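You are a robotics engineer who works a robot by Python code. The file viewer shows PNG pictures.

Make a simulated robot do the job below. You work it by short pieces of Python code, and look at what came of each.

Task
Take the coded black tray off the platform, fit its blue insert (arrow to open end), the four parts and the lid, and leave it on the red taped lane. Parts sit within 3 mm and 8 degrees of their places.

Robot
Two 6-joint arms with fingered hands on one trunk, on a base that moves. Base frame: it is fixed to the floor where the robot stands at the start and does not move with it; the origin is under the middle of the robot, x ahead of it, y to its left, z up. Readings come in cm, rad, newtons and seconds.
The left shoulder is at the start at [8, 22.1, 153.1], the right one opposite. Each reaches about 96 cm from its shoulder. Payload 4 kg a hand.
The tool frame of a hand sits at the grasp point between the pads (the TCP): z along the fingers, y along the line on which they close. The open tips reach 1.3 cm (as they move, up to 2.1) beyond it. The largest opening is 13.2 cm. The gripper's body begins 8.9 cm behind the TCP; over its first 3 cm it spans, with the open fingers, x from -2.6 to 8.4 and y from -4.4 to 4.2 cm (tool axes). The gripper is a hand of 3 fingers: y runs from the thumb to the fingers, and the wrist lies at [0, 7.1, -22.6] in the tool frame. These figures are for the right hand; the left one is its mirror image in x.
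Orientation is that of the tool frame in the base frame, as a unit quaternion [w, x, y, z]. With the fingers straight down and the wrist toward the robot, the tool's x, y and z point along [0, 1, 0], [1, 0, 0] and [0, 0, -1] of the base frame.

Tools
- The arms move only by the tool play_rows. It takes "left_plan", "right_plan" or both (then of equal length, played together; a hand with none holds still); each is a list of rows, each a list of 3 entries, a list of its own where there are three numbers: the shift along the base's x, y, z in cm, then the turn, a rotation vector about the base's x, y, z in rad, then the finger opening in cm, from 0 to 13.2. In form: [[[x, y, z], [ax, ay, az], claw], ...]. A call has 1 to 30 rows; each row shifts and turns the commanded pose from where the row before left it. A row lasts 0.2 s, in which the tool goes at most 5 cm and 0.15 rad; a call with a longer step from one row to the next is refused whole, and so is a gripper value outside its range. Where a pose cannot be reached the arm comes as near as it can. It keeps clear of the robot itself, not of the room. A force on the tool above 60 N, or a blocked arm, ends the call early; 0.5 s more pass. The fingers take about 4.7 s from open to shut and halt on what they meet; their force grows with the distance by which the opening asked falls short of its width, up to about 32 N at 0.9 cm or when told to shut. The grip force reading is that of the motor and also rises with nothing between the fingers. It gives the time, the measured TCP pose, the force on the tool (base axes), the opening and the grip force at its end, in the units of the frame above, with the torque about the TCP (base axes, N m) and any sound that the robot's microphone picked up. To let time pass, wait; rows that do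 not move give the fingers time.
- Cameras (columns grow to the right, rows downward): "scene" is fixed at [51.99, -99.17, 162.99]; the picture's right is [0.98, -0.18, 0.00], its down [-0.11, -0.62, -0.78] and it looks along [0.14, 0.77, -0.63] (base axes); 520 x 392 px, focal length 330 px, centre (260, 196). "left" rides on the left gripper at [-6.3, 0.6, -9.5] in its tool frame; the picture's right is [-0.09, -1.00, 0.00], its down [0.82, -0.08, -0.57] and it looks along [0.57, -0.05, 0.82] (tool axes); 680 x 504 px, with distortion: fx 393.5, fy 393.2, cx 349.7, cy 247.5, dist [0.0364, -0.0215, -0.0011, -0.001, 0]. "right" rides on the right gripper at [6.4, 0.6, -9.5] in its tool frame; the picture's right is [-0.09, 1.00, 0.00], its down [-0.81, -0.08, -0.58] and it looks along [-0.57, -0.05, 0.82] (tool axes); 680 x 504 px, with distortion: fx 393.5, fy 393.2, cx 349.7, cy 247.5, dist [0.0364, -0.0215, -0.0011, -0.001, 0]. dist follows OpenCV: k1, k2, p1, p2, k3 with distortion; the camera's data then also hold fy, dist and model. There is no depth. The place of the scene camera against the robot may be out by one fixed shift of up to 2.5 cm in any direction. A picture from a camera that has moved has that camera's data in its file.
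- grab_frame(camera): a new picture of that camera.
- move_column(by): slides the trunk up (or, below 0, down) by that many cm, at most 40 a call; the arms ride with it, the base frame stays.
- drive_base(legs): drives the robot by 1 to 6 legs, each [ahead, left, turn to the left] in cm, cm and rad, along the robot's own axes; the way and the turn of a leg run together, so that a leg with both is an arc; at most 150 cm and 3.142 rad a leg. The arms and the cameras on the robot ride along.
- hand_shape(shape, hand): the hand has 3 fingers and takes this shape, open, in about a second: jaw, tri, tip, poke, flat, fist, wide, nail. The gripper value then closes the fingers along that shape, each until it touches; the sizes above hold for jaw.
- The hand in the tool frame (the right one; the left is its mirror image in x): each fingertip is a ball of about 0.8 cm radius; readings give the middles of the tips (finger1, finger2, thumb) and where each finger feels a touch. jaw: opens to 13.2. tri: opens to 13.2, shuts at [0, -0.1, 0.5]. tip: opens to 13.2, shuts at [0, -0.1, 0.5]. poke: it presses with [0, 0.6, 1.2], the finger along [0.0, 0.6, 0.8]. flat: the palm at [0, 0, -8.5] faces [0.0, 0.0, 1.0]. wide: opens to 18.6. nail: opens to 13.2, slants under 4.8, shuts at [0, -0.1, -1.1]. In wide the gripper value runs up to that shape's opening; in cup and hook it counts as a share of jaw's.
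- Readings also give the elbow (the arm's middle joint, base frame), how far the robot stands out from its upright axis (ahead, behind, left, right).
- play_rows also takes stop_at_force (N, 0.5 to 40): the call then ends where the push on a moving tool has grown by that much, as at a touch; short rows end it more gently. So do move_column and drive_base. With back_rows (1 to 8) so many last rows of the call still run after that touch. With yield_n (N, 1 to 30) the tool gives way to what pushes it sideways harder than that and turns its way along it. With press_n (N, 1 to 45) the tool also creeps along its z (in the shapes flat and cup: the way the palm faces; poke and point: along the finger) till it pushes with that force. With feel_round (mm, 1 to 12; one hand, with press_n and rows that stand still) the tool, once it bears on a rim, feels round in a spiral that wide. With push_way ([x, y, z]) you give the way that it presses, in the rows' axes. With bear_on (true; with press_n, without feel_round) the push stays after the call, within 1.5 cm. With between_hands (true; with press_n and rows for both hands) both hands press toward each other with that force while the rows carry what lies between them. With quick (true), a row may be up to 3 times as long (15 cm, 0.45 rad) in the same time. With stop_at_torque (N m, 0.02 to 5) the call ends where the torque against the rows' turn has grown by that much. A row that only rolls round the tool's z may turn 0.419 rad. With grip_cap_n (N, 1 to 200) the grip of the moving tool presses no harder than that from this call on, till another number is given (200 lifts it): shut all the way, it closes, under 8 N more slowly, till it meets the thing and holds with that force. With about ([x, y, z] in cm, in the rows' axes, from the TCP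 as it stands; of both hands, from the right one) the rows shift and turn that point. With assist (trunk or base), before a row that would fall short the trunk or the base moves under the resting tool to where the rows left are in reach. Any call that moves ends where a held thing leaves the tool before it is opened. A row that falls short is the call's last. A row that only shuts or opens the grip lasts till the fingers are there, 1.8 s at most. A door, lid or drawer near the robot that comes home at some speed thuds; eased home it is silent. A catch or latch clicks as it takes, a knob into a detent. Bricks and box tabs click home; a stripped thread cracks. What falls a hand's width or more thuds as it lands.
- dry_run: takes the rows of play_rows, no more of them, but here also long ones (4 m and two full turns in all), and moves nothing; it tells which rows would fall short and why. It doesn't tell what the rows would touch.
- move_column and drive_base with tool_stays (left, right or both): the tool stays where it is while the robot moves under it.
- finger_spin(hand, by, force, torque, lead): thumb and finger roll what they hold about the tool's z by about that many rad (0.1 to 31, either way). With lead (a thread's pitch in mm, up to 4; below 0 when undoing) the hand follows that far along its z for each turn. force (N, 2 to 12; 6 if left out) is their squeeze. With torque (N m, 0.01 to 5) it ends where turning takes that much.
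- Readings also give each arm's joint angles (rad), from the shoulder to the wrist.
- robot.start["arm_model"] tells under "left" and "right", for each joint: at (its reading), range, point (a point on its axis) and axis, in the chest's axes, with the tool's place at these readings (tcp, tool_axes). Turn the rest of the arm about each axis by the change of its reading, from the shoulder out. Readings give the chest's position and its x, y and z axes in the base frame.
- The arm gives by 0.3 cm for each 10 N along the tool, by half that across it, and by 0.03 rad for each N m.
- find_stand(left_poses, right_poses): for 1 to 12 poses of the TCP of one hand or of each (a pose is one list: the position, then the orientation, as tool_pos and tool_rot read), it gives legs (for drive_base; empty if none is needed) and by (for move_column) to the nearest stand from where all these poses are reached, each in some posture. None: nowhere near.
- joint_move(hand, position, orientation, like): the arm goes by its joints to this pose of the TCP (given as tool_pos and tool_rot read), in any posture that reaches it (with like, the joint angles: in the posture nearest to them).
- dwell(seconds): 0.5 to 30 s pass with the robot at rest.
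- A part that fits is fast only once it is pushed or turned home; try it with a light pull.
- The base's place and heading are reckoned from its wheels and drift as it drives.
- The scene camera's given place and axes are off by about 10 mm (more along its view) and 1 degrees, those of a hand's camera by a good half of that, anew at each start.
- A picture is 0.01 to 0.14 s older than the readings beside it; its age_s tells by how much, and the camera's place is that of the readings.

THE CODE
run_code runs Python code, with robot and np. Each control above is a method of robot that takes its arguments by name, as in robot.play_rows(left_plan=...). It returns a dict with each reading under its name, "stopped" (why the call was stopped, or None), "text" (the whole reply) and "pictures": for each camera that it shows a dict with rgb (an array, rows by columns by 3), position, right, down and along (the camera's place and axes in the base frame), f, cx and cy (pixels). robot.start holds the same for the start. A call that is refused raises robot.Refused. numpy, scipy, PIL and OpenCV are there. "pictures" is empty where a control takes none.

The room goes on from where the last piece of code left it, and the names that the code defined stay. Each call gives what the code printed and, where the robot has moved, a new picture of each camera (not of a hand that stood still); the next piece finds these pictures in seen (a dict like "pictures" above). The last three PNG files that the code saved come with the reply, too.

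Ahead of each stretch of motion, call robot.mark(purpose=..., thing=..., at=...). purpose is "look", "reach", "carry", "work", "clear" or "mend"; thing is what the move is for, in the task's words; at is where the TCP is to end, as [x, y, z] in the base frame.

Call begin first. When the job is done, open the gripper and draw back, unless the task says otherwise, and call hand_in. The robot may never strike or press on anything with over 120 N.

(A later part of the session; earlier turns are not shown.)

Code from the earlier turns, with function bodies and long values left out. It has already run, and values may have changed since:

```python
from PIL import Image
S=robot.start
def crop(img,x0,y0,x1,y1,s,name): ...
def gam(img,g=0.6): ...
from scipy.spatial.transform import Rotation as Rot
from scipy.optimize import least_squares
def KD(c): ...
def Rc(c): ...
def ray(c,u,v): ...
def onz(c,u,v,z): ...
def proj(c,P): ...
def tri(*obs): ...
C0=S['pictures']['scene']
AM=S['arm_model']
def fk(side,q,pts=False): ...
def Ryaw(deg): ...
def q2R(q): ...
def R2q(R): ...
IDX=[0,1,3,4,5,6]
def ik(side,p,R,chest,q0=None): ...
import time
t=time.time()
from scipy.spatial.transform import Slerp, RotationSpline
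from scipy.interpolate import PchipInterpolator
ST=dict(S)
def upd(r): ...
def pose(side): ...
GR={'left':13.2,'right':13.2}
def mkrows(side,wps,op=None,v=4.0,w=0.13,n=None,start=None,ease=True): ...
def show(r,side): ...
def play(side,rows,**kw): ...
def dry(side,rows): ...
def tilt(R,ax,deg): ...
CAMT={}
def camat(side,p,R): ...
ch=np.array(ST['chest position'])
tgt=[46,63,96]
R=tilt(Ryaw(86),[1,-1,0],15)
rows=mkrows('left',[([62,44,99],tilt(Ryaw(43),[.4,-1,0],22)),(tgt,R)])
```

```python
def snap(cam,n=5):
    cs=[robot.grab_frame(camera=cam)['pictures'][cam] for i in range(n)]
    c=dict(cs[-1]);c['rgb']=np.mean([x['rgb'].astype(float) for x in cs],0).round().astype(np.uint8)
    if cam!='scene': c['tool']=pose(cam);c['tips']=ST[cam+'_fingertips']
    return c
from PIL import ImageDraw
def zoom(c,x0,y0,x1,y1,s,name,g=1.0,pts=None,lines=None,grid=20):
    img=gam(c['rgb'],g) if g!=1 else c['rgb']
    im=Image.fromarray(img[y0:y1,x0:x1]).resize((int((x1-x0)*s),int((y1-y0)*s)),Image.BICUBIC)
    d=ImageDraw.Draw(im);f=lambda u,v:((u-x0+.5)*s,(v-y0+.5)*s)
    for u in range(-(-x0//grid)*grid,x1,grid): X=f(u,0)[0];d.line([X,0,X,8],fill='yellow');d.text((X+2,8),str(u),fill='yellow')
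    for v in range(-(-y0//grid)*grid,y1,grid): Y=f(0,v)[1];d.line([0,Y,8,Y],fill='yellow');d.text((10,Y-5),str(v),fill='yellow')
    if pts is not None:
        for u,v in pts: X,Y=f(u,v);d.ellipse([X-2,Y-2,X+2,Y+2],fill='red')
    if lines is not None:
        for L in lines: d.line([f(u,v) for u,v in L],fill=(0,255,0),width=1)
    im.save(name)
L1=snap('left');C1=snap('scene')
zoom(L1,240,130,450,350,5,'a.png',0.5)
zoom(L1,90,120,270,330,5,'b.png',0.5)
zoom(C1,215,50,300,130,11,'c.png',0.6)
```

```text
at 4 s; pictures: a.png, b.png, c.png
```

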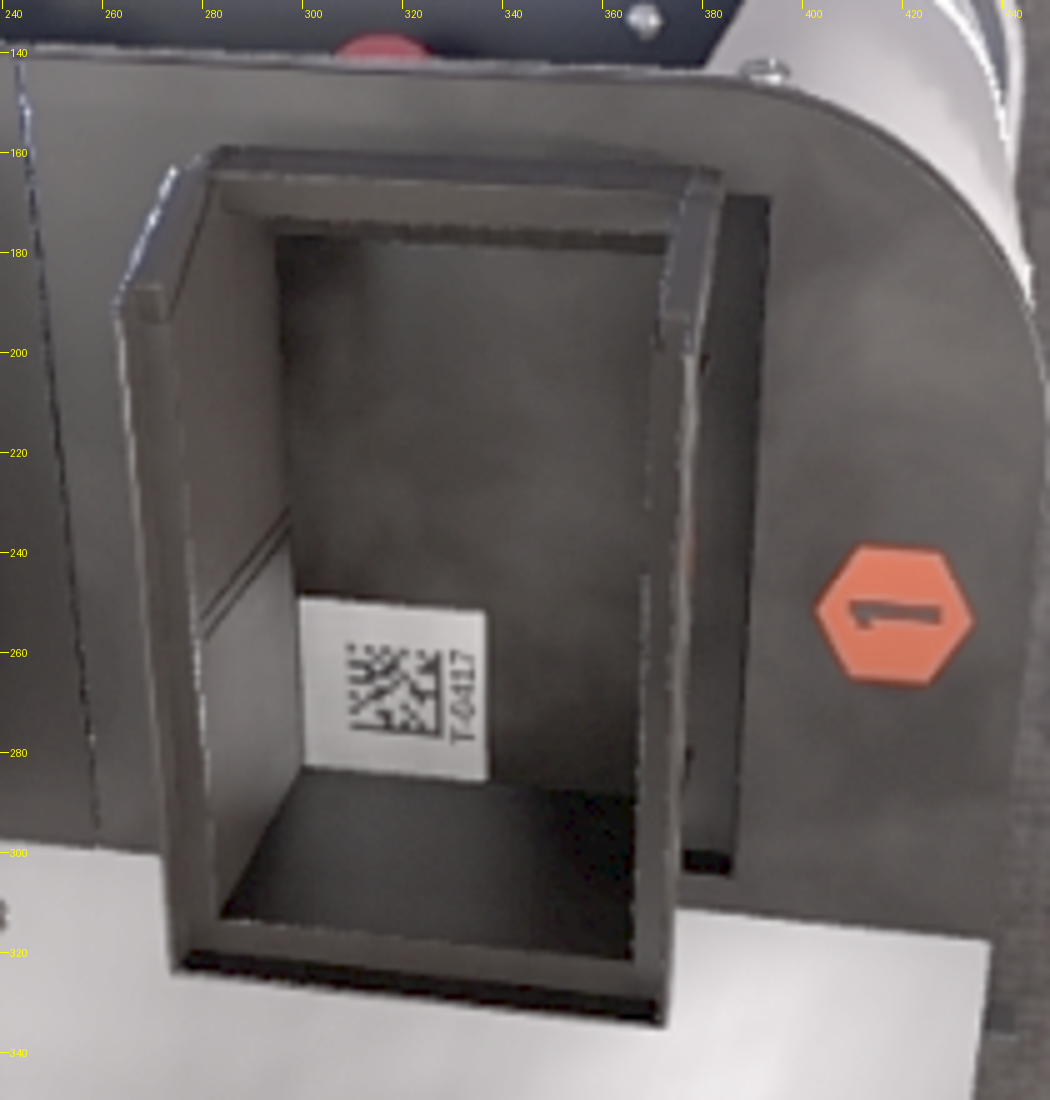

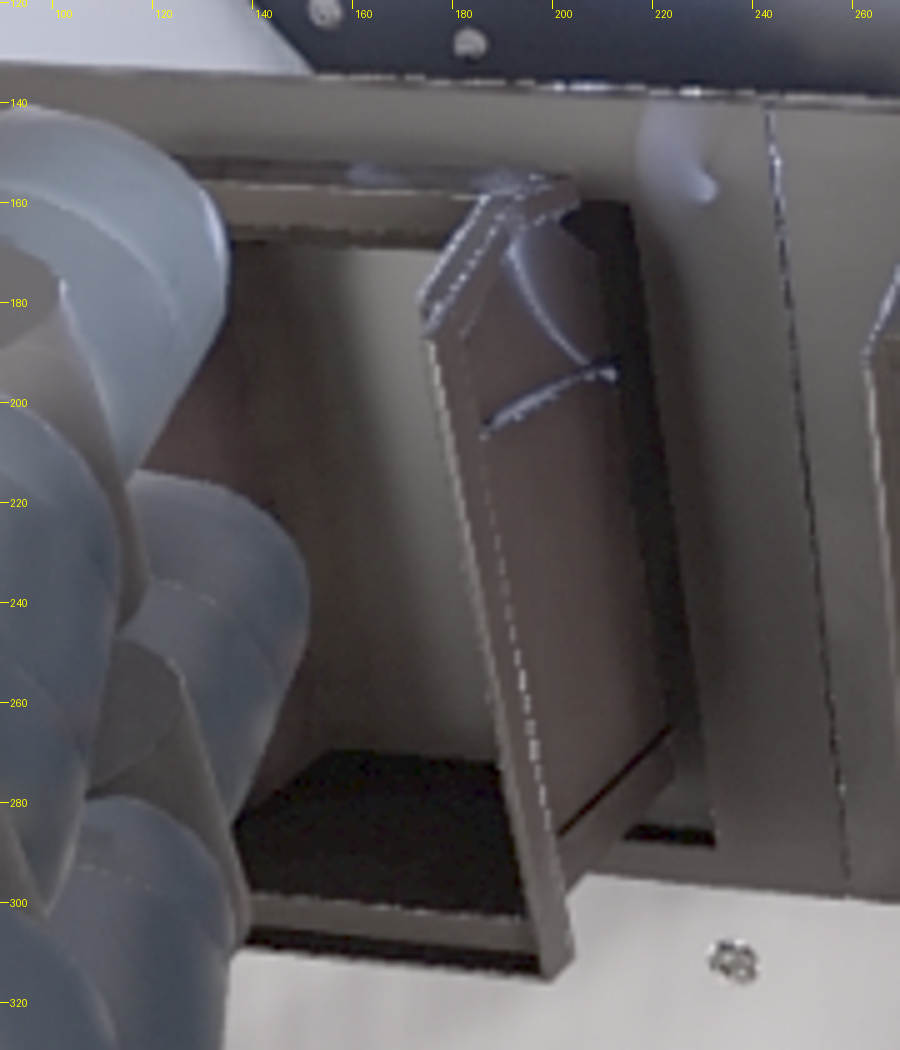

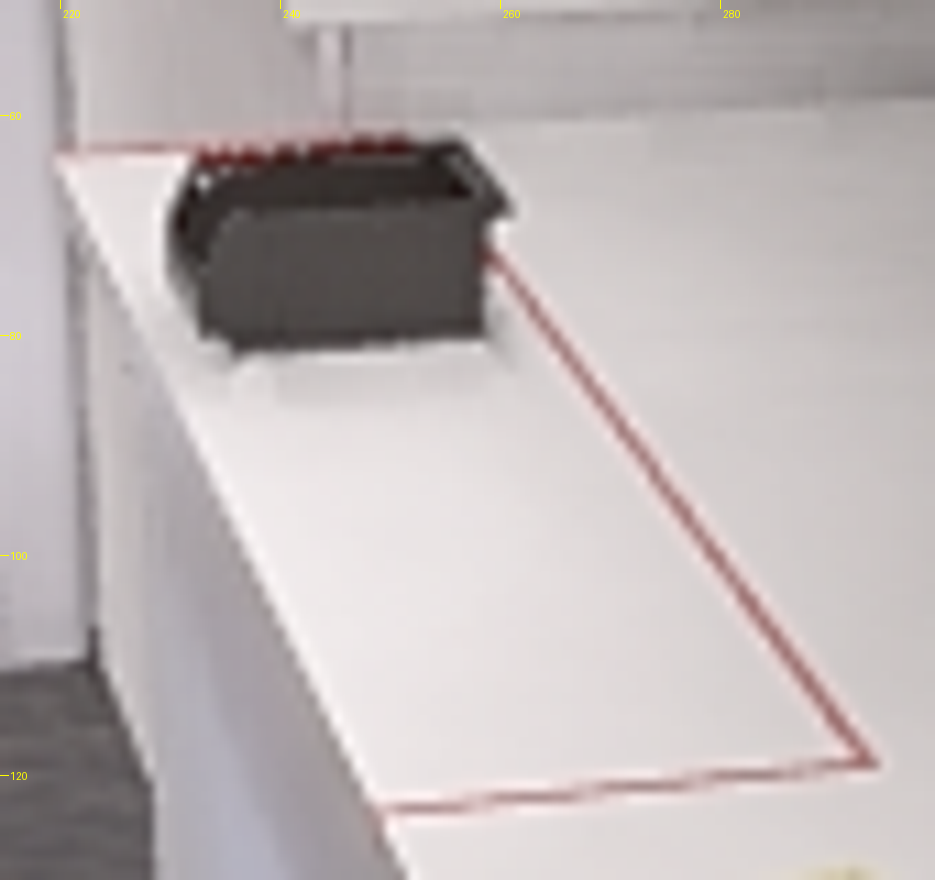

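```python
print(tri((C1,167.5,157.0),(L1,418.5,252.5)),tri((C1,151.8,163.5),(L1,437.5,317.5)))
for z in (66,67,68):
    print(z,'floor',[onz(L1,u,v,z)[:2] for u,v in ((300,283),(337,285.5),(299,248.5),(367,287),(295,177))],'pocket',[onz(L1,u,v,z)[:2] for u,v in ((393.5,169),(386,305))])
for z in (72,73,74,75):
    print(z,'rim',[onz(L1,u,v,z)[:2] for u,v in ((283.5,313),(366,321.5),(274,324),(372.5,335),(262.5,191),(379.5,199))])
zoom(C1,140,100,200,175,14,'c.png',0.5,grid=5)
```

```text
(array([30.73, 60.44, 66.53]), [1.61, 1.61]) (array([22.09, 57.24, 65.25]), [1.34, 1.34])
66 floor [array([26.49, 73.96]), array([26.78, 69.36]), array([31.11, 74.01]), array([27.08, 65.74]), array([39.58, 74.32])] pocket [array([41.28, 63.79]), array([24.95, 63.32])]
67 floor [array([27.08, 73.65]), array([27.36, 69.16]), array([31.58, 73.7 ]), array([27.65, 65.63]), array([39.84, 74.  ])] pocket [array([41.5 , 63.73]), array([25.57, 63.27])]
68 floor [array([27.67, 73.33]), array([27.94, 68.96]), array([32.06, 73.39]), array([28.23, 65.52]), array([40.11, 73.68])] pocket [array([41.72, 63.67]), array([26.2 , 63.22])]
72 rim [array([26.04, 73.99]), array([26.39, 64.96]), array([24.42, 75.14]), array([24.8 , 64.17]), array([39.55, 75.63]), array([39.8 , 64.46])]
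73 rim [array([26.75, 73.63]), array([27.08, 64.85]), array([25.17, 74.74]), array([25.54, 64.09]), array([39.86, 75.21]), array([40.11, 64.37])]
74 rim [array([27.45, 73.26]), array([27.78, 64.75]), array([25.93, 74.34]), array([26.28, 64.01]), array([40.17, 74.8 ]), array([40.41, 64.28])]
75 rim [array([28.15, 72.89]), array([28.47, 64.64]), array([26.68, 73.94]), array([27.02, 63.93]), array([40.49, 74.38]), array([40.72, 64.19])]
at 4 s; pictures: c.png
```

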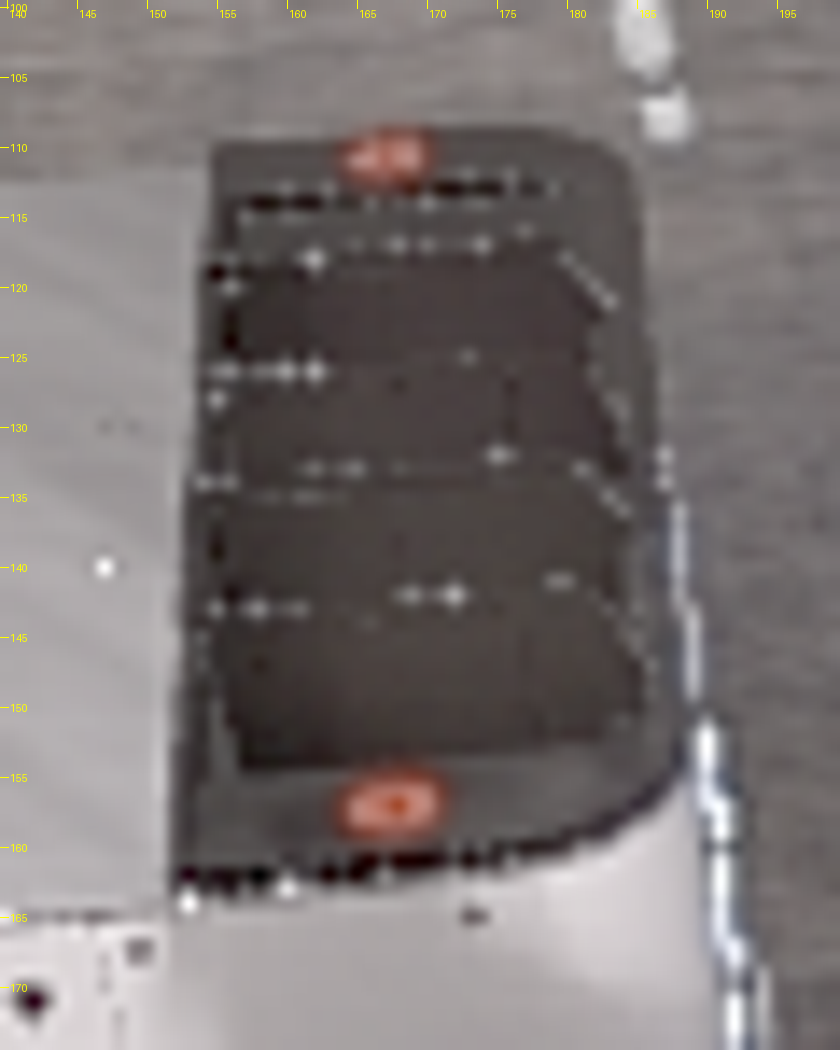

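```python
ch=np.array(ST['chest position'])
for z in (84,86,88,90,92,94,96):
    q,e=ik('left',[33,69.6,z],Ryaw(91.5),ch,ST['left_joint angles']);print(z,q,round(e,2))
for z in (88,90,92,94): dry('left',mkrows('left',[([33,69.6,z],Ryaw(91.5))],v=3))
```

```text
84 [ 1.14  0.8   0.    0.21  0.28 -1.56  0.37] 2.55
86 [ 1.14  0.82  0.    0.21  0.28 -1.61  0.38] 1.71
88 [ 1.14  0.85  0.    0.21  0.28 -1.67  0.39] 0.91
90 [ 1.14  0.87  0.    0.21  0.29 -1.72  0.4 ] 0.14
92 [ 1.14  0.75  0.    0.53  0.3  -1.91  0.46] 0.0
94 [ 1.14  0.7   0.    0.68  0.31 -2.    0.49] 0.0
96 [ 1.14  0.76  0.    0.6   0.32 -2.01  0.5 ] 1.23
left hand would fall short: row 6, 7 (row 6: the arm is stretched; short by 0.6 cm and 0.017 rad; the last pose is in reach with the trunk moved by -5.0 cm; with assist the robot looks for a place from which the rows are in reach)
left fingertips at the last pose, as now bent (base frame): [[33.8, 77.0, 87.5], [31.4, 77.0, 87.5], [33.0, 62.1, 87.6]]
every row is in reach
left fingertips at the last pose, as now bent (base frame): [[33.8, 77.0, 89.5], [31.4, 77.0, 89.5], [33.0, 62.1, 89.6]]
every row is in reach
left fingertips at the last pose, as now bent (base frame): [[33.8, 77.0, 91.5], [31.4, 77.0, 91.5], [33.0, 62.1, 91.6]]
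every row is in reach
left fingertips at the last pose, as now bent (base frame): [[33.8, 77.0, 93.5], [31.4, 77.0, 93.5], [33.0, 62.1, 93.6]]
at 4 s; pictures: scene
```

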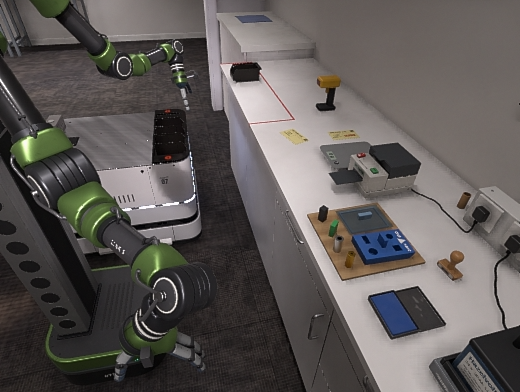

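```python
robot.mark(purpose='reach',thing='coded black tray',at=[33,69.6,70])
r=play('left',mkrows('left',[([33,69.6,92],Ryaw(91.5))],v=3))
L2=snap('left');C2=snap('scene')
r=upd(robot.move_column(by=-11));show(r,'left')
L3=snap('left');C3=snap('scene')
zoom(L2,140,0,600,300,2.5,'a.png',0.5)
zoom(L3,120,0,600,360,2.5,'b.png',0.5)
```

```text
stopped: None t 6.1
  tool_pos [32.77, 69.52, 91.95]
  tool_rot [-0.002, -0.014, 1.0, 0.001]
  force [-0.4, 0.3, 0.5]
  moment [0.0, 0.01, 0.01]
  opening 13.19
  grasp_force 0.1
  fingertips [[-1.15, 7.47, 0.56], [1.27, 7.32, 0.51], [0.01, -7.5, 0.4]]
  joint angles [1.15, 0.735, 0.0, 0.552, 0.298, -1.916, 0.459]
  * left joints allow a turn about the tool's z of [3.491, -2.443]
  yaw 91.60 z [-0.004, 0.002, -1.0] chest [0.32, 0.0, 153.08]
stopped: None t 8.1
  tool_pos [32.78, 69.59, 80.8]
  tool_rot [-0.002, -0.014, 1.0, 0.001]
  force [-0.8, -0.9, -0.1]
  moment [0.0, -0.01, 0.0]
  opening 13.19
  grasp_force 0.0
  fingertips [[-1.15, 7.47, 0.56], [1.27, 7.32, 0.51], [0.01, -7.5, 0.4]]
  joint angles [1.15, 0.737, 0.0, 0.546, 0.298, -1.915, 0.459]
  yaw 91.60 z [-0.004, 0.002, -1.0] chest [0.3, 0.1, 142.04]
at 8 s; pictures: scene, right, left, a.png, b.png
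```

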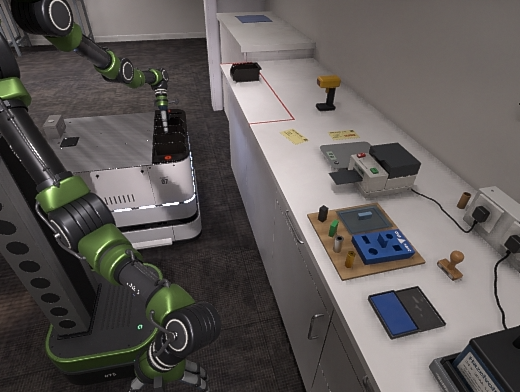

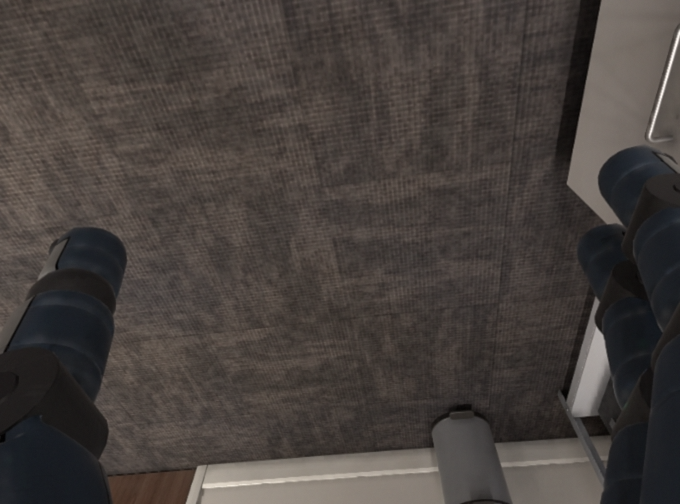

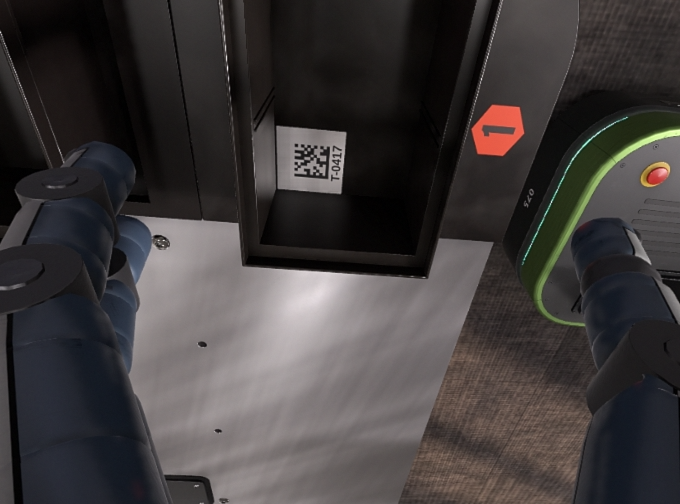

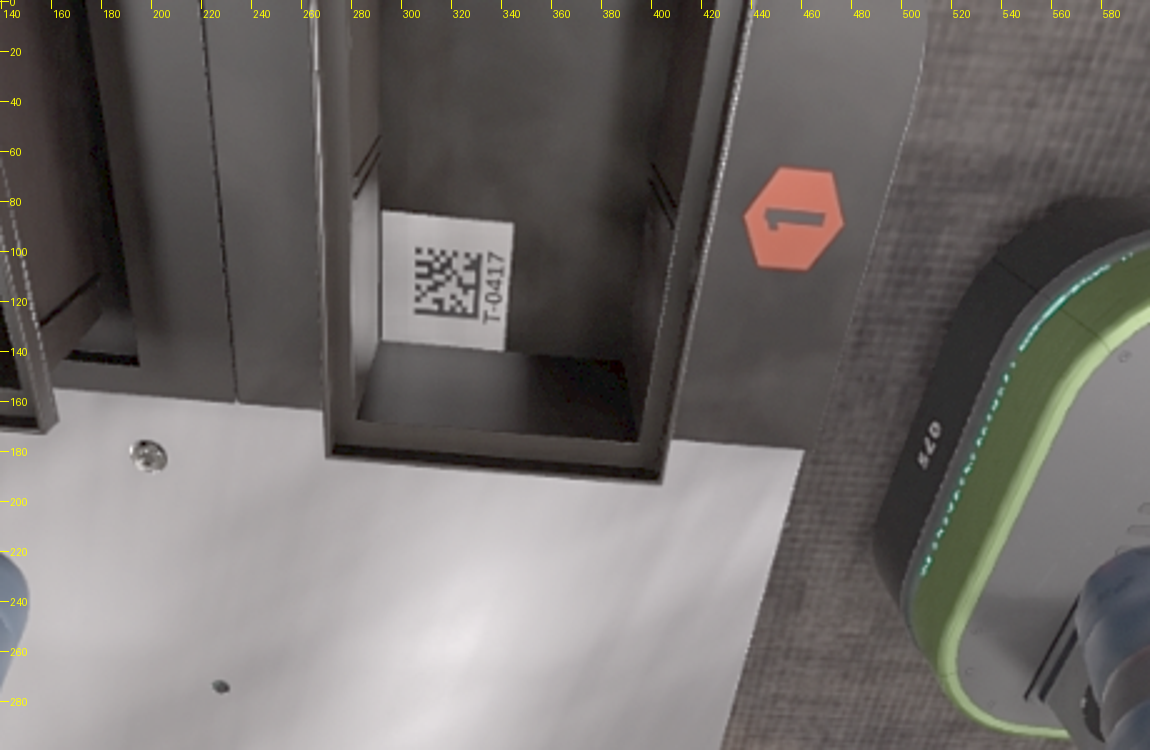

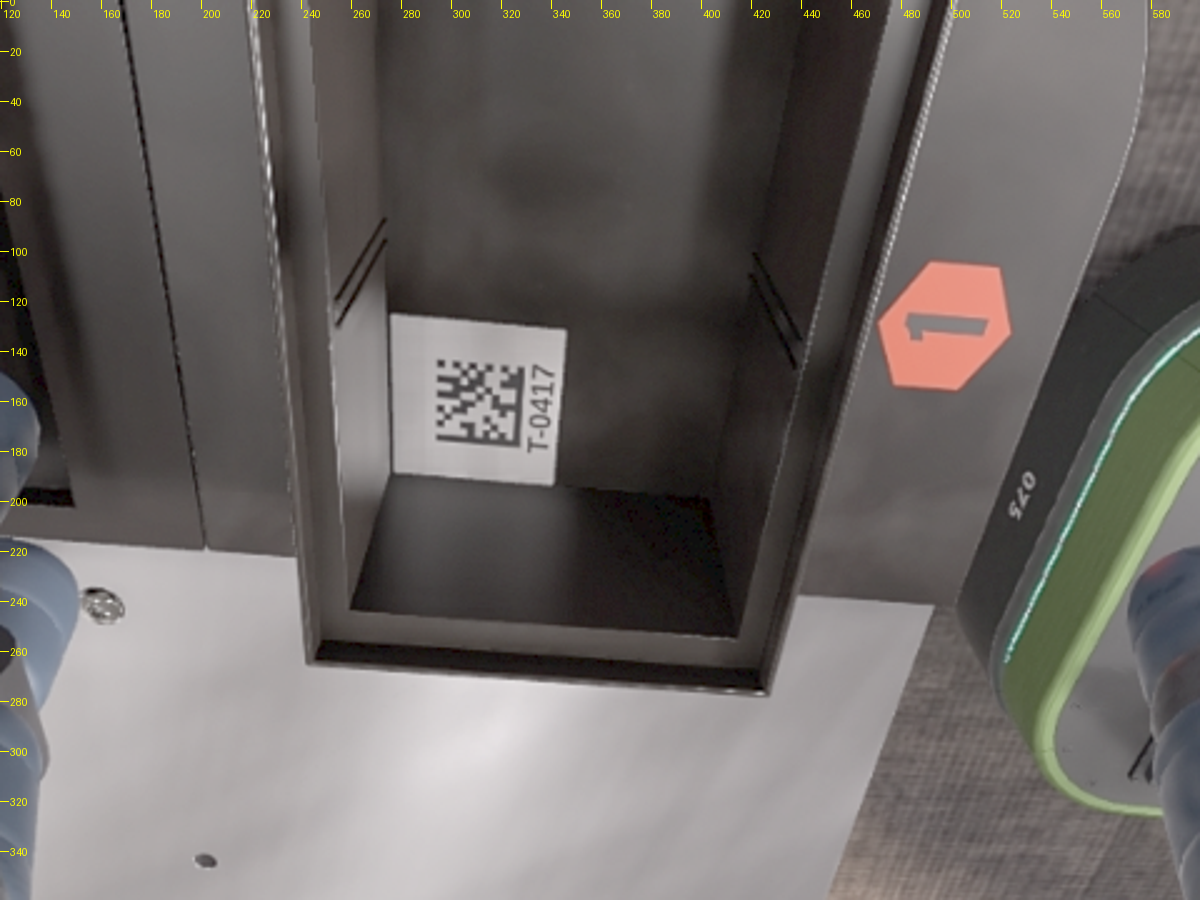

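```python
F={'hex':((418.5,252.5),(457,87),(497.5,130)),
'deck':((437.5,317.5),(461,179.5),(493.5,241.5)),
'lab1':((337,252),(345.2,88.7),(346.3,131.4)),
'lab2':((337.3,285.5),(341,139.8),(341.5,193.8)),
'lab3':((300,282.7),(292,135.5),(276.5,188.3)),
'lab4':((299,248.5),(292.5,83.7),(275.5,124.5)),
'inL':((283.5,313),(282.2,167.3),(260,242.8)),
'inR':((366,321.5),(394.2,176),(414.5,254.2)),
'outL':((274,324),(269.6,182.8),(242,265)),
'outR':((372.7,335),(404.3,193.4),(427.3,278)),
'screw':((236.5,311.8),(198.6,182),(160.8,242)),
'hole':((257,382.5),(227.6,274.2),(201.7,343.7))}
for k,o in F.items(): print(k,tri(*[(c,*uv) for c,uv in zip((L1,L2,L3),o)]),tri(*[(c,*uv) for c,uv in zip((L2,L3),o[1:])])[0])
for c in (L1,L2,L3):
    p,R=c['tool'];print(R.T@(c['position']-p),(R.T@Rc(c)).round(3).tolist())
```

```text
hex (array([31.82, 60.17, 65.36]), [0.14, 0.15, 0.1]) [31.73 60.08 65.25]
deck (array([22.87, 56.95, 64.22]), [0.12, 0.08, 0.05]) [22.78 56.89 64.17]
lab1 (array([30.28, 69.68, 64.34]), [0.18, 0.13, 0.14]) [29.92 69.6  63.34]
lab2 (array([25.65, 69.53, 64.35]), [0.19, 0.15, 0.17]) [25.21 69.45 63.52]
lab3 (array([25.6 , 74.22, 64.6 ]), [0.21, 0.15, 0.18]) [24.86 74.33 63.08]
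lab4 (array([30.09, 74.4 , 64.16]), [0.24, 0.14, 0.17]) [29.53 74.52 62.5 ]
inL (array([25.09, 74.26, 70.8 ]), [0.2, 0.13, 0.19]) [24.5  74.33 69.87]
inR (array([25.64, 64.97, 71.14]), [0.15, 0.18, 0.15]) [25.27 64.8  70.62]
outL (array([23.9 , 75.18, 71.51]), [0.21, 0.12, 0.17]) [23.47 75.22 70.96]
outR (array([24.62, 64.06, 72.01]), [0.18, 0.19, 0.12]) [24.15 63.83 71.41]
screw (array([18.53, 84.08, 62.77]), [0.27, 0.06, 0.25]) [18.17 84.16 62.33]
hole (array([ 6.66, 81.59, 63.34]), [0.21, 0.13, 0.18]) [ 5.9  81.74 62.67]
[-6.15  0.6  -9.36] [[-0.091, 0.816, 0.57], [-0.996, -0.075, -0.051], [0.001, -0.573, 0.82]]
[-6.13  0.65 -9.3 ] [[-0.092, 0.815, 0.572], [-0.996, -0.075, -0.054], [-0.001, -0.574, 0.819]]
[-6.25  0.57 -9.41] [[-0.093, 0.816, 0.571], [-0.996, -0.077, -0.053], [0.0, -0.573, 0.819]]
at 8 s; pictures: none, as the robot has not moved
```

```python
R3=snap('right')
def tipcirc(side,c,tips,rad=0.8):
    p,R=c['tool'];Ls=[]
    for t in tips:
        P=p+R@np.array(t);d=P-c['position'];d/=np.linalg.norm(d);a=np.cross(d,[0,0,1.]);a/=np.linalg.norm(a);b=np.cross(d,a)
        Ls.append(proj(c,[P+rad*(a*np.cos(x)+b*np.sin(x)) for x in np.linspace(0,2*np.pi,40)]))
    return Ls
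zoom(L3,0,100,680,400,2,'a.png',0.6,lines=tipcirc('left',L3,L3['tips']))
zoom(R3,0,100,680,400,2,'b.png',0.6,lines=tipcirc('right',R3,R3['tips']))
g=robot.grab_frame(camera='left');print(g.keys(),g['text'])
for i in range(3): print(robot.grab_frame(camera='left')['pictures']['left']['position'])
p,R=R3['tool'];print(R.T@(R3['position']-p))
```

```text
dict_keys(['stopped', 'text', 'taken', 'pictures']) taken
[39.05 70.32 90.19]
[39.05 70.32 90.19]
[39.05 70.32 90.19]
[ 6.28  0.43 -9.56]
at 8 s; pictures: a.png, b.png
```

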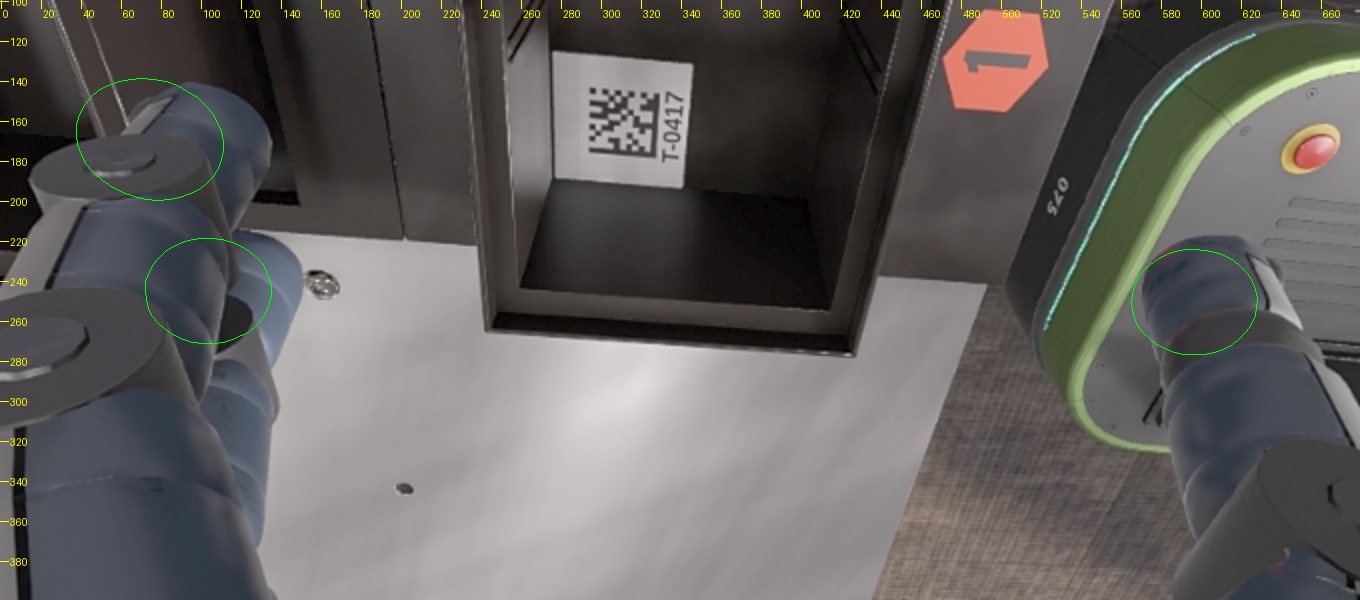

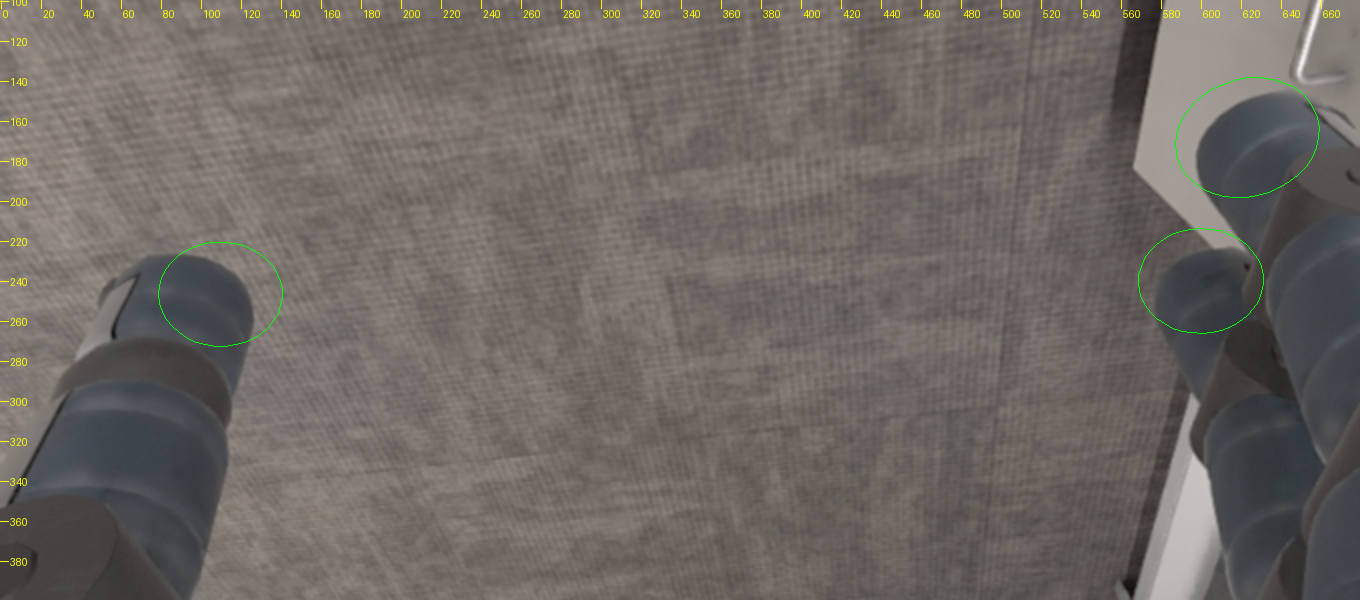

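```python
NOM={'left':np.array([-6.3,0.6,-9.5]),'right':np.array([6.35,0.6,-9.5])}
def orth(M): U,_,V=np.linalg.svd(M);return U@V
QN={'left':orth(np.mean([c['tool'][1].T@Rc(c) for c in (L1,L2,L3)],0)),'right':orth((CAMT['right'][1]+R3['tool'][1].T@Rc(R3))/2)}
def toolof(side,c):
    R=orth(Rc(c))@QN[side].T;return c['position']-R@NOM[side],R
def corr(side,c,d,e=None):
    M=orth(Rc(c));R=M@QN[side].T
    M2=M@Rot.from_rotvec(d[3:6]).as_matrix();pos=c['position']+R@d[:3]
    if e is not None: pos=pos+e[:3];M2=M2@Rot.from_rotvec(e[3:6]).as_matrix()
    o=dict(c);o.update(position=pos,right=M2[:,0],down=M2[:,1],along=M2[:,2]);return o
def tipres(side,c,d,obs):
    cc=corr(side,c,d);p,R=toolof(side,c);out=[]
    for i,u,v in obs:
        o,dd=ray(cc,u,v);P=p+R@np.array(c['tips'][i]);out.append(np.linalg.norm(np.cross(P-o,dd))-0.83)
    return np.array(out)
TL=[(0,135,170),(0,122,149),(0,98,141),(1,151,240),(1,142,220),(1,122,214.5),(2,570,243),(2,580,225),(2,603,217.5)]
TR=[(0,598,180),(0,610,157),(0,635,146),(1,577,252),(1,586,232),(1,607,223.5),(2,126,258),(2,116,235),(2,90,226.5)]
keys=list(F);X0=np.array([tri(*[(c,*uv) for c,uv in zip((L1,L2,L3),F[k])])[0] for k in keys])
def res(x):
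    d=x[:6];E=x[6:24].reshape(3,6);X=x[24:].reshape(-1,3);o=[d[:3]/.5,d[3:]/.01,tipres('left',L3,d,TL)/.1,(E[:,:3]/.04).ravel(),(E[:,3:]/.001).ravel()]
    for i,c in enumerate((L1,L2,L3)): o.append((proj(corr('left',c,d,E[i]),X)-np.array([F[k][i] for k in keys])).ravel()/.6)
    return np.concatenate(o)
s=least_squares(res,np.r_[np.zeros(24),X0.ravel()],x_scale='jac');DL=s.x[:6];print(DL[:3],np.degrees(DL[3:]),s.cost,tipres('left',L3,DL,TL))
for k,X in zip(keys,s.x[24:].reshape(-1,3)): print(k,X)
XT=dict(zip(keys,s.x[24:].reshape(-1,3)))
zr=(XT['outL'][2]+XT['outR'][2])/2
print([onz(corr('left',L3,DL),u,v,zr) for u,v in ((242,265),(218.5,0),(427.3,278),(502,0))],[onz(corr('left',L1,DL),u,v,zr) for u,v in ((262.5,191),(379.5,199))])
s=least_squares(lambda d:np.r_[d[:3]/.5,d[3:]/.01,tipres('right',R3,d,TR)/.1],np.zeros(6));DR=s.x;print(DR[:3],np.degrees(DR[3:]),tipres('right',R3,DR,TR))
print(toolof('left',L3)[0])
```

```text
[-0.06  0.53 -0.28] [-0.18  0.74  0.16] 12.34040243020623 [ 0.05 -0.01 -0.09 -0.08  0.03  0.02 -0.05 -0.    0.06]
hex [31.69 60.06 65.27]
deck [22.58 56.74 64.16]
lab1 [30.08 69.71 64.18]
lab2 [25.38 69.53 64.17]
lab3 [25.34 74.28 64.44]
lab4 [29.93 74.46 64.12]
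inL [24.84 74.39 70.72]
inR [25.35 64.97 71.04]
outL [23.72 75.3  71.59]
outR [24.3  64.04 71.93]
screw [18.55 83.9  63.15]
hole [ 6.39 81.54 63.37]
[array([23.88, 75.24, 71.76]), array([37.29, 75.71, 71.76]), array([24.2 , 63.94, 71.76]), array([38.73, 64.47, 71.76])] [array([39.31, 75.8 , 71.76]), array([39.56, 64.48, 71.76])]
[-0.2  -0.1   0.66] [ 0.02  0.03 -0.32] [-0.01 -0.02 -0.03 -0.01  0.   -0.   -0.03 -0.    0.03]
[32.73 69.56 80.71]
at 8 s; pictures: none, as the robot has not moved
```

```python
robot.mark(purpose='reach',thing='coded black tray',at=[32.6,69.9,70.7])
r=play('left',[[[-0.08,0.16,-0.5],[0,0,0.0035],13.2]]*2)
r=upd(robot.move_column(by=-9.0,stop_at_force=4));show(r,'left')
L4=snap('left')
zoom(L4,0,0,680,504,2,'a.png',0.5)
```

```text
stopped: None t 8.9
  tool_pos [32.49, 69.85, 79.82]
  tool_rot [-0.003, -0.019, 1.0, 0.002]
  force [0.2, -0.4, 0.1]
  moment [0.02, 0.02, -0.02]
  opening 13.19
  grasp_force 0.0
  fingertips [[-1.15, 7.47, 0.56], [1.27, 7.32, 0.51], [0.01, -7.5, 0.4]]
  joint angles [1.155, 0.798, 0.0, 0.396, 0.291, -1.827, 0.435]
  * left joints allow a turn about the tool's z of [0.175, -2.443]
  yaw 92.18 z [-0.006, 0.004, -1.0] chest [0.31, 0.13, 142.04]
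stopped: None t 15.2
  tool_pos [32.59, 69.96, 70.84]
  tool_rot [-0.003, -0.019, 1.0, 0.002]
  force [0.0, 0.1, -1.1]
  moment [0.01, 0.01, 0.0]
  opening 13.19
  grasp_force 0.0
  fingertips [[-1.15, 7.47, 0.56], [1.27, 7.32, 0.51], [0.01, -7.5, 0.4]]
  joint angles [1.155, 0.798, 0.0, 0.394, 0.291, -1.826, 0.435]
  yaw 92.18 z [-0.006, 0.004, -1.0] chest [0.35, 0.02, 133.17]
at 15 s; pictures: scene, right, left, a.png
```

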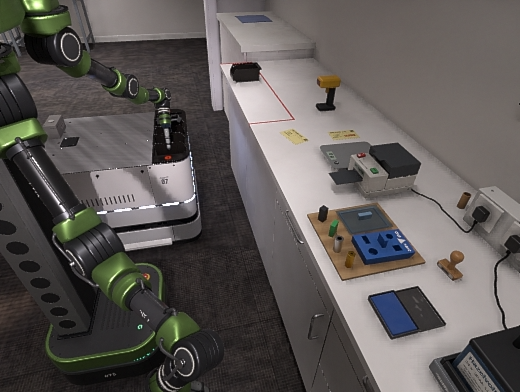

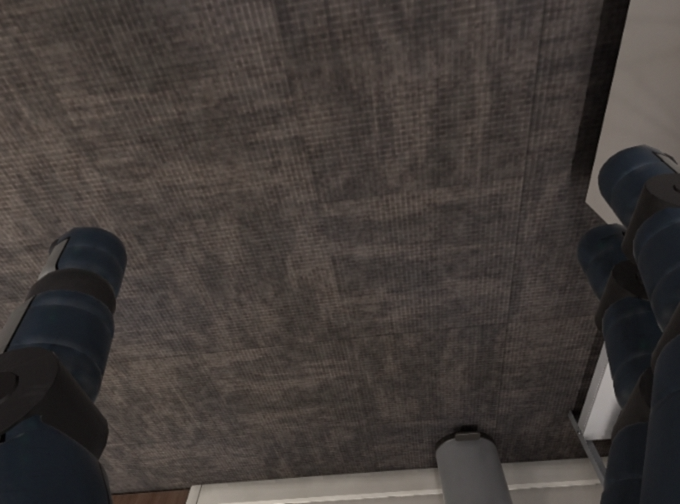

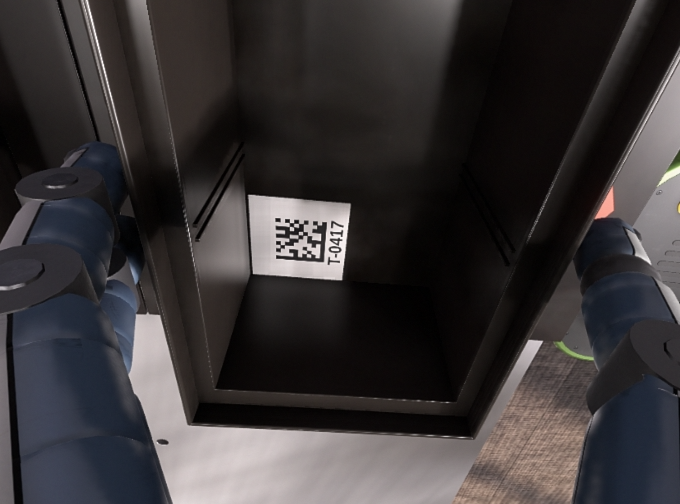

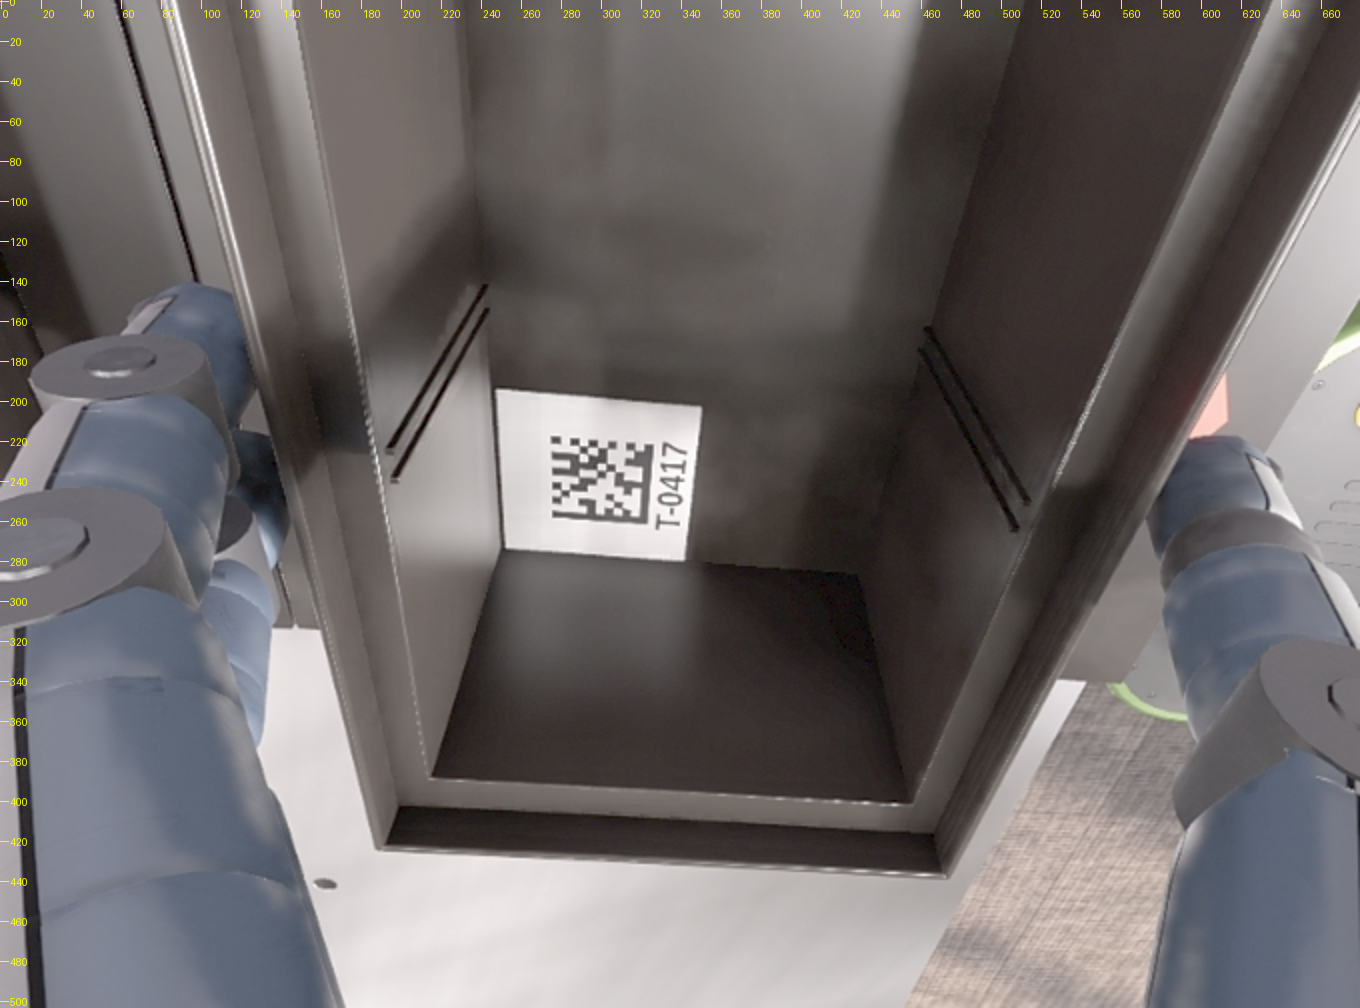

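```python
robot.mark(purpose='reach',thing='coded black tray',at=[32.6,69.9,70.8])
r=play('left',[[[0,0,0],[0,0,0],9.0]]*2,grip_cap_n=20);print(r['text'])
L5=snap('left')
def BA(side,views,obs,tipc,tipo,d0=None,verbose=True,sp=.05,sr=.0012):
    keys=list(obs);nv=len(views)
    X0=np.array([tri(*[(views[i],*uv) for i,uv in obs[k].items()])[0] for k in keys])
    idx=[[j for j,k in enumerate(keys) if i in obs[k]] for i in range(nv)]
    UV=[np.array([obs[keys[j]][i] for j in idx[i]]) for i in range(nv)]
    def res(x):
        d=x[:6];E=x[6:6+6*nv].reshape(nv,6);X=x[6+6*nv:].reshape(-1,3);o=[d[:3]/.5,d[3:]/.01,tipres(side,tipc,d,tipo)/.1,(E[:,:3]/sp).ravel(),(E[:,3:]/sr).ravel()]
        for i,c in enumerate(views):
            if idx[i]: o.append((proj(corr(side,c,d,E[i]),X[idx[i]])-UV[i]).ravel()/.6)
        return np.concatenate(o)
    s=least_squares(res,np.r_[np.zeros(6+6*nv),X0.ravel()],x_scale='jac',loss='soft_l1',f_scale=2)
    d=s.x[:6];X=dict(zip(keys,s.x[6+6*nv:].reshape(-1,3)));print(d[:3],np.degrees(d[3:]),'cost',s.cost,len(s.fun))
    if verbose:
        for k in X: print(' ',k,X[k])
    return d,X,s.x[6:6+6*nv].reshape(nv,6)
O={k:dict(enumerate(v)) for k,v in F.items()}
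for k,uv in dict(deck=(542,340.3),lab1=(350,203),lab2=(341.8,279.8),lab3=(251.5,273),lab4=(247.5,193.3),inL=(215,387.5),inR=(455.5,401),outL=(187,424),outR=(473,438.8),hole=(162,441.3)).items(): O[k][3]=uv
O['flR']={0:(367,288),1:(388.5,143),2:(403.5,198),3:(428.5,286.3)}
O['ledL']={1:(273,177),2:(247.5,256),3:(199,402)};O['ledR']={1:(401.5,187.5),2:(423.5,268),3:(466,416)}
DL,XT,_=BA('left',[L1,L2,L3,L4],O,L3,TL)
c=corr('left',L1,DL)
print('front floor',[onz(c,u,v,XT['lab1'][2]) for u,v in ((295,177),(372,180))])
for z in (67,68,69): print('lip',[onz(c,u,v,z) for u,v in ((283,159),(383,164),(282,165),(290,172.5),(372,176.5))])
zoom(L5,0,0,680,504,2,'a.png',0.5)
```

```text
stopped: None t 17.0
  tool_pos [32.58, 69.94, 70.79]
  tool_rot [-0.003, -0.019, 1.0, 0.002]
  force [-0.3, -0.2, 0.8]
  moment [-0.04, 0.0, 0.01]
  opening 10.58
  grasp_force 20.2
  fingertips [[-1.24, 6.21, 0.53], [1.2, 6.23, 0.5], [-0.01, -6.05, 0.37]]
  joint angles [1.155, 0.798, 0.0, 0.393, 0.291, -1.826, 0.435]
  * left_mean force [0.03, -0.08, 0.17]
  * left_touch [[-1.1, 5.85, -0.46], [1.24, 5.77, -0.38], [-0.06, -5.36, -1.5]]
  * right_mean force [0.01, -0.06, 0.0]
  * left joints allow a turn about the tool's z of [0.175, -2.443]
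  yaw 92.18 z [-0.006, 0.004, -1.0] chest [0.35, 0.03, 133.17]
time_s: 17.0
left_tool_pos: [32.58, 69.94, 70.79]
left_tool_rot: [-0.003, -0.019, 1.0, 0.002]
left_force: [-0.3, -0.2, 0.8]
left_mean force: [0.03, -0.08, 0.17]
left_moment: [-0.04, 0.0, 0.01]
left_opening: 10.58
left_grasp_force: 20.2
left_shape: jaw
left_fingertips: [[-1.24, 6.21, 0.53], [1.2, 6.23, 0.5], [-0.01, -6.05, 0.37]]
left_touch: [[-1.1, 5.85, -0.46], [1.24, 5.77, -0.38], [-0.06, -5.36, -1.5]]
left_joint angles: [1.155, 0.798, 0.0, 0.393, 0.291, -1.826, 0.435]
left_elbow: [19.91, 49.07, 109.71]
right_tool_pos: [38.51, -67.36, 78.51]
right_tool_rot: [-0.001, 0.707, 0.707, -0.001]
right_force: [0.4, 0.7, 0.3]
right_mean force: [0.01, -0.06, 0.0]
right_moment: [-0.01, -0.02, 0.03]
right_opening: 13.18
right_grasp_force: 0.2
right_shape: jaw
right_fingertips: [[1.12, 7.42, 0.56], [-1.19, 7.39, 0.5], [0.0, -7.51, 0.47]]
right_joint angles: [0.881, 0.611, 0.0, 0.967, -0.576, -2.0, -1.012]
right_elbow: [23.48, -40.87, 104.8]
left joints allow a turn about the tool's z of: [0.175, -2.443]
trunk travel left (down, up): [-58.4, 25.6]
robot x, y, heading: [0.27, -0.03, -0.004]
stands out: [52.3, 29.0, 83.3, 73.0]
chest position: [0.35, 0.03, 133.17]
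chest axes: [[1.0, 0.0, -0.0021], [0.0, 1.0, -0.0004], [0.0021, 0.0004, 1.0]]
[-0.07  0.43 -0.29] [-0.21  0.37  0.09] cost 58.804955966717245 151
  hex [31.69 60.26 65.44]
  deck [22.61 57.11 64.5 ]
  lab1 [30.16 69.88 64.56]
  lab2 [25.5  69.7  64.56]
  lab3 [25.37 74.43 64.61]
  lab4 [30.04 74.55 64.59]
  inL [25.12 74.46 71.26]
  inR [25.49 65.09 71.31]
  outL [24.06 75.32 72.17]
  outR [24.42 64.22 72.18]
  screw [18.85 83.9  63.73]
  hole [ 6.85 81.58 63.97]
  flR [25.96 65.19 64.97]
  ledL [24.1  75.16 71.27]
  ledR [24.48 64.31 71.26]
front floor [array([39.  , 74.94, 64.56]), array([39.39, 66.2 , 64.56])]
lip [array([41.46, 75.44, 67.  ]), array([41.75, 64.93, 67.  ]), array([40.82, 75.57, 67.  ]), array([40.09, 74.72, 67.  ]), array([40.38, 65.96, 67.  ])]
lip [array([41.68, 75.1 , 68.  ]), array([41.96, 64.84, 68.  ]), array([41.06, 75.22, 68.  ]), array([40.35, 74.39, 68.  ]), array([40.63, 65.85, 68.  ])]
lip [array([41.91, 74.75, 69.  ]), array([42.18, 64.76, 69.  ]), array([41.3 , 74.88, 69.  ]), array([40.61, 74.06, 69.  ]), array([40.88, 65.75, 69.  ])]
at 17 s; pictures: scene, left, a.png
```

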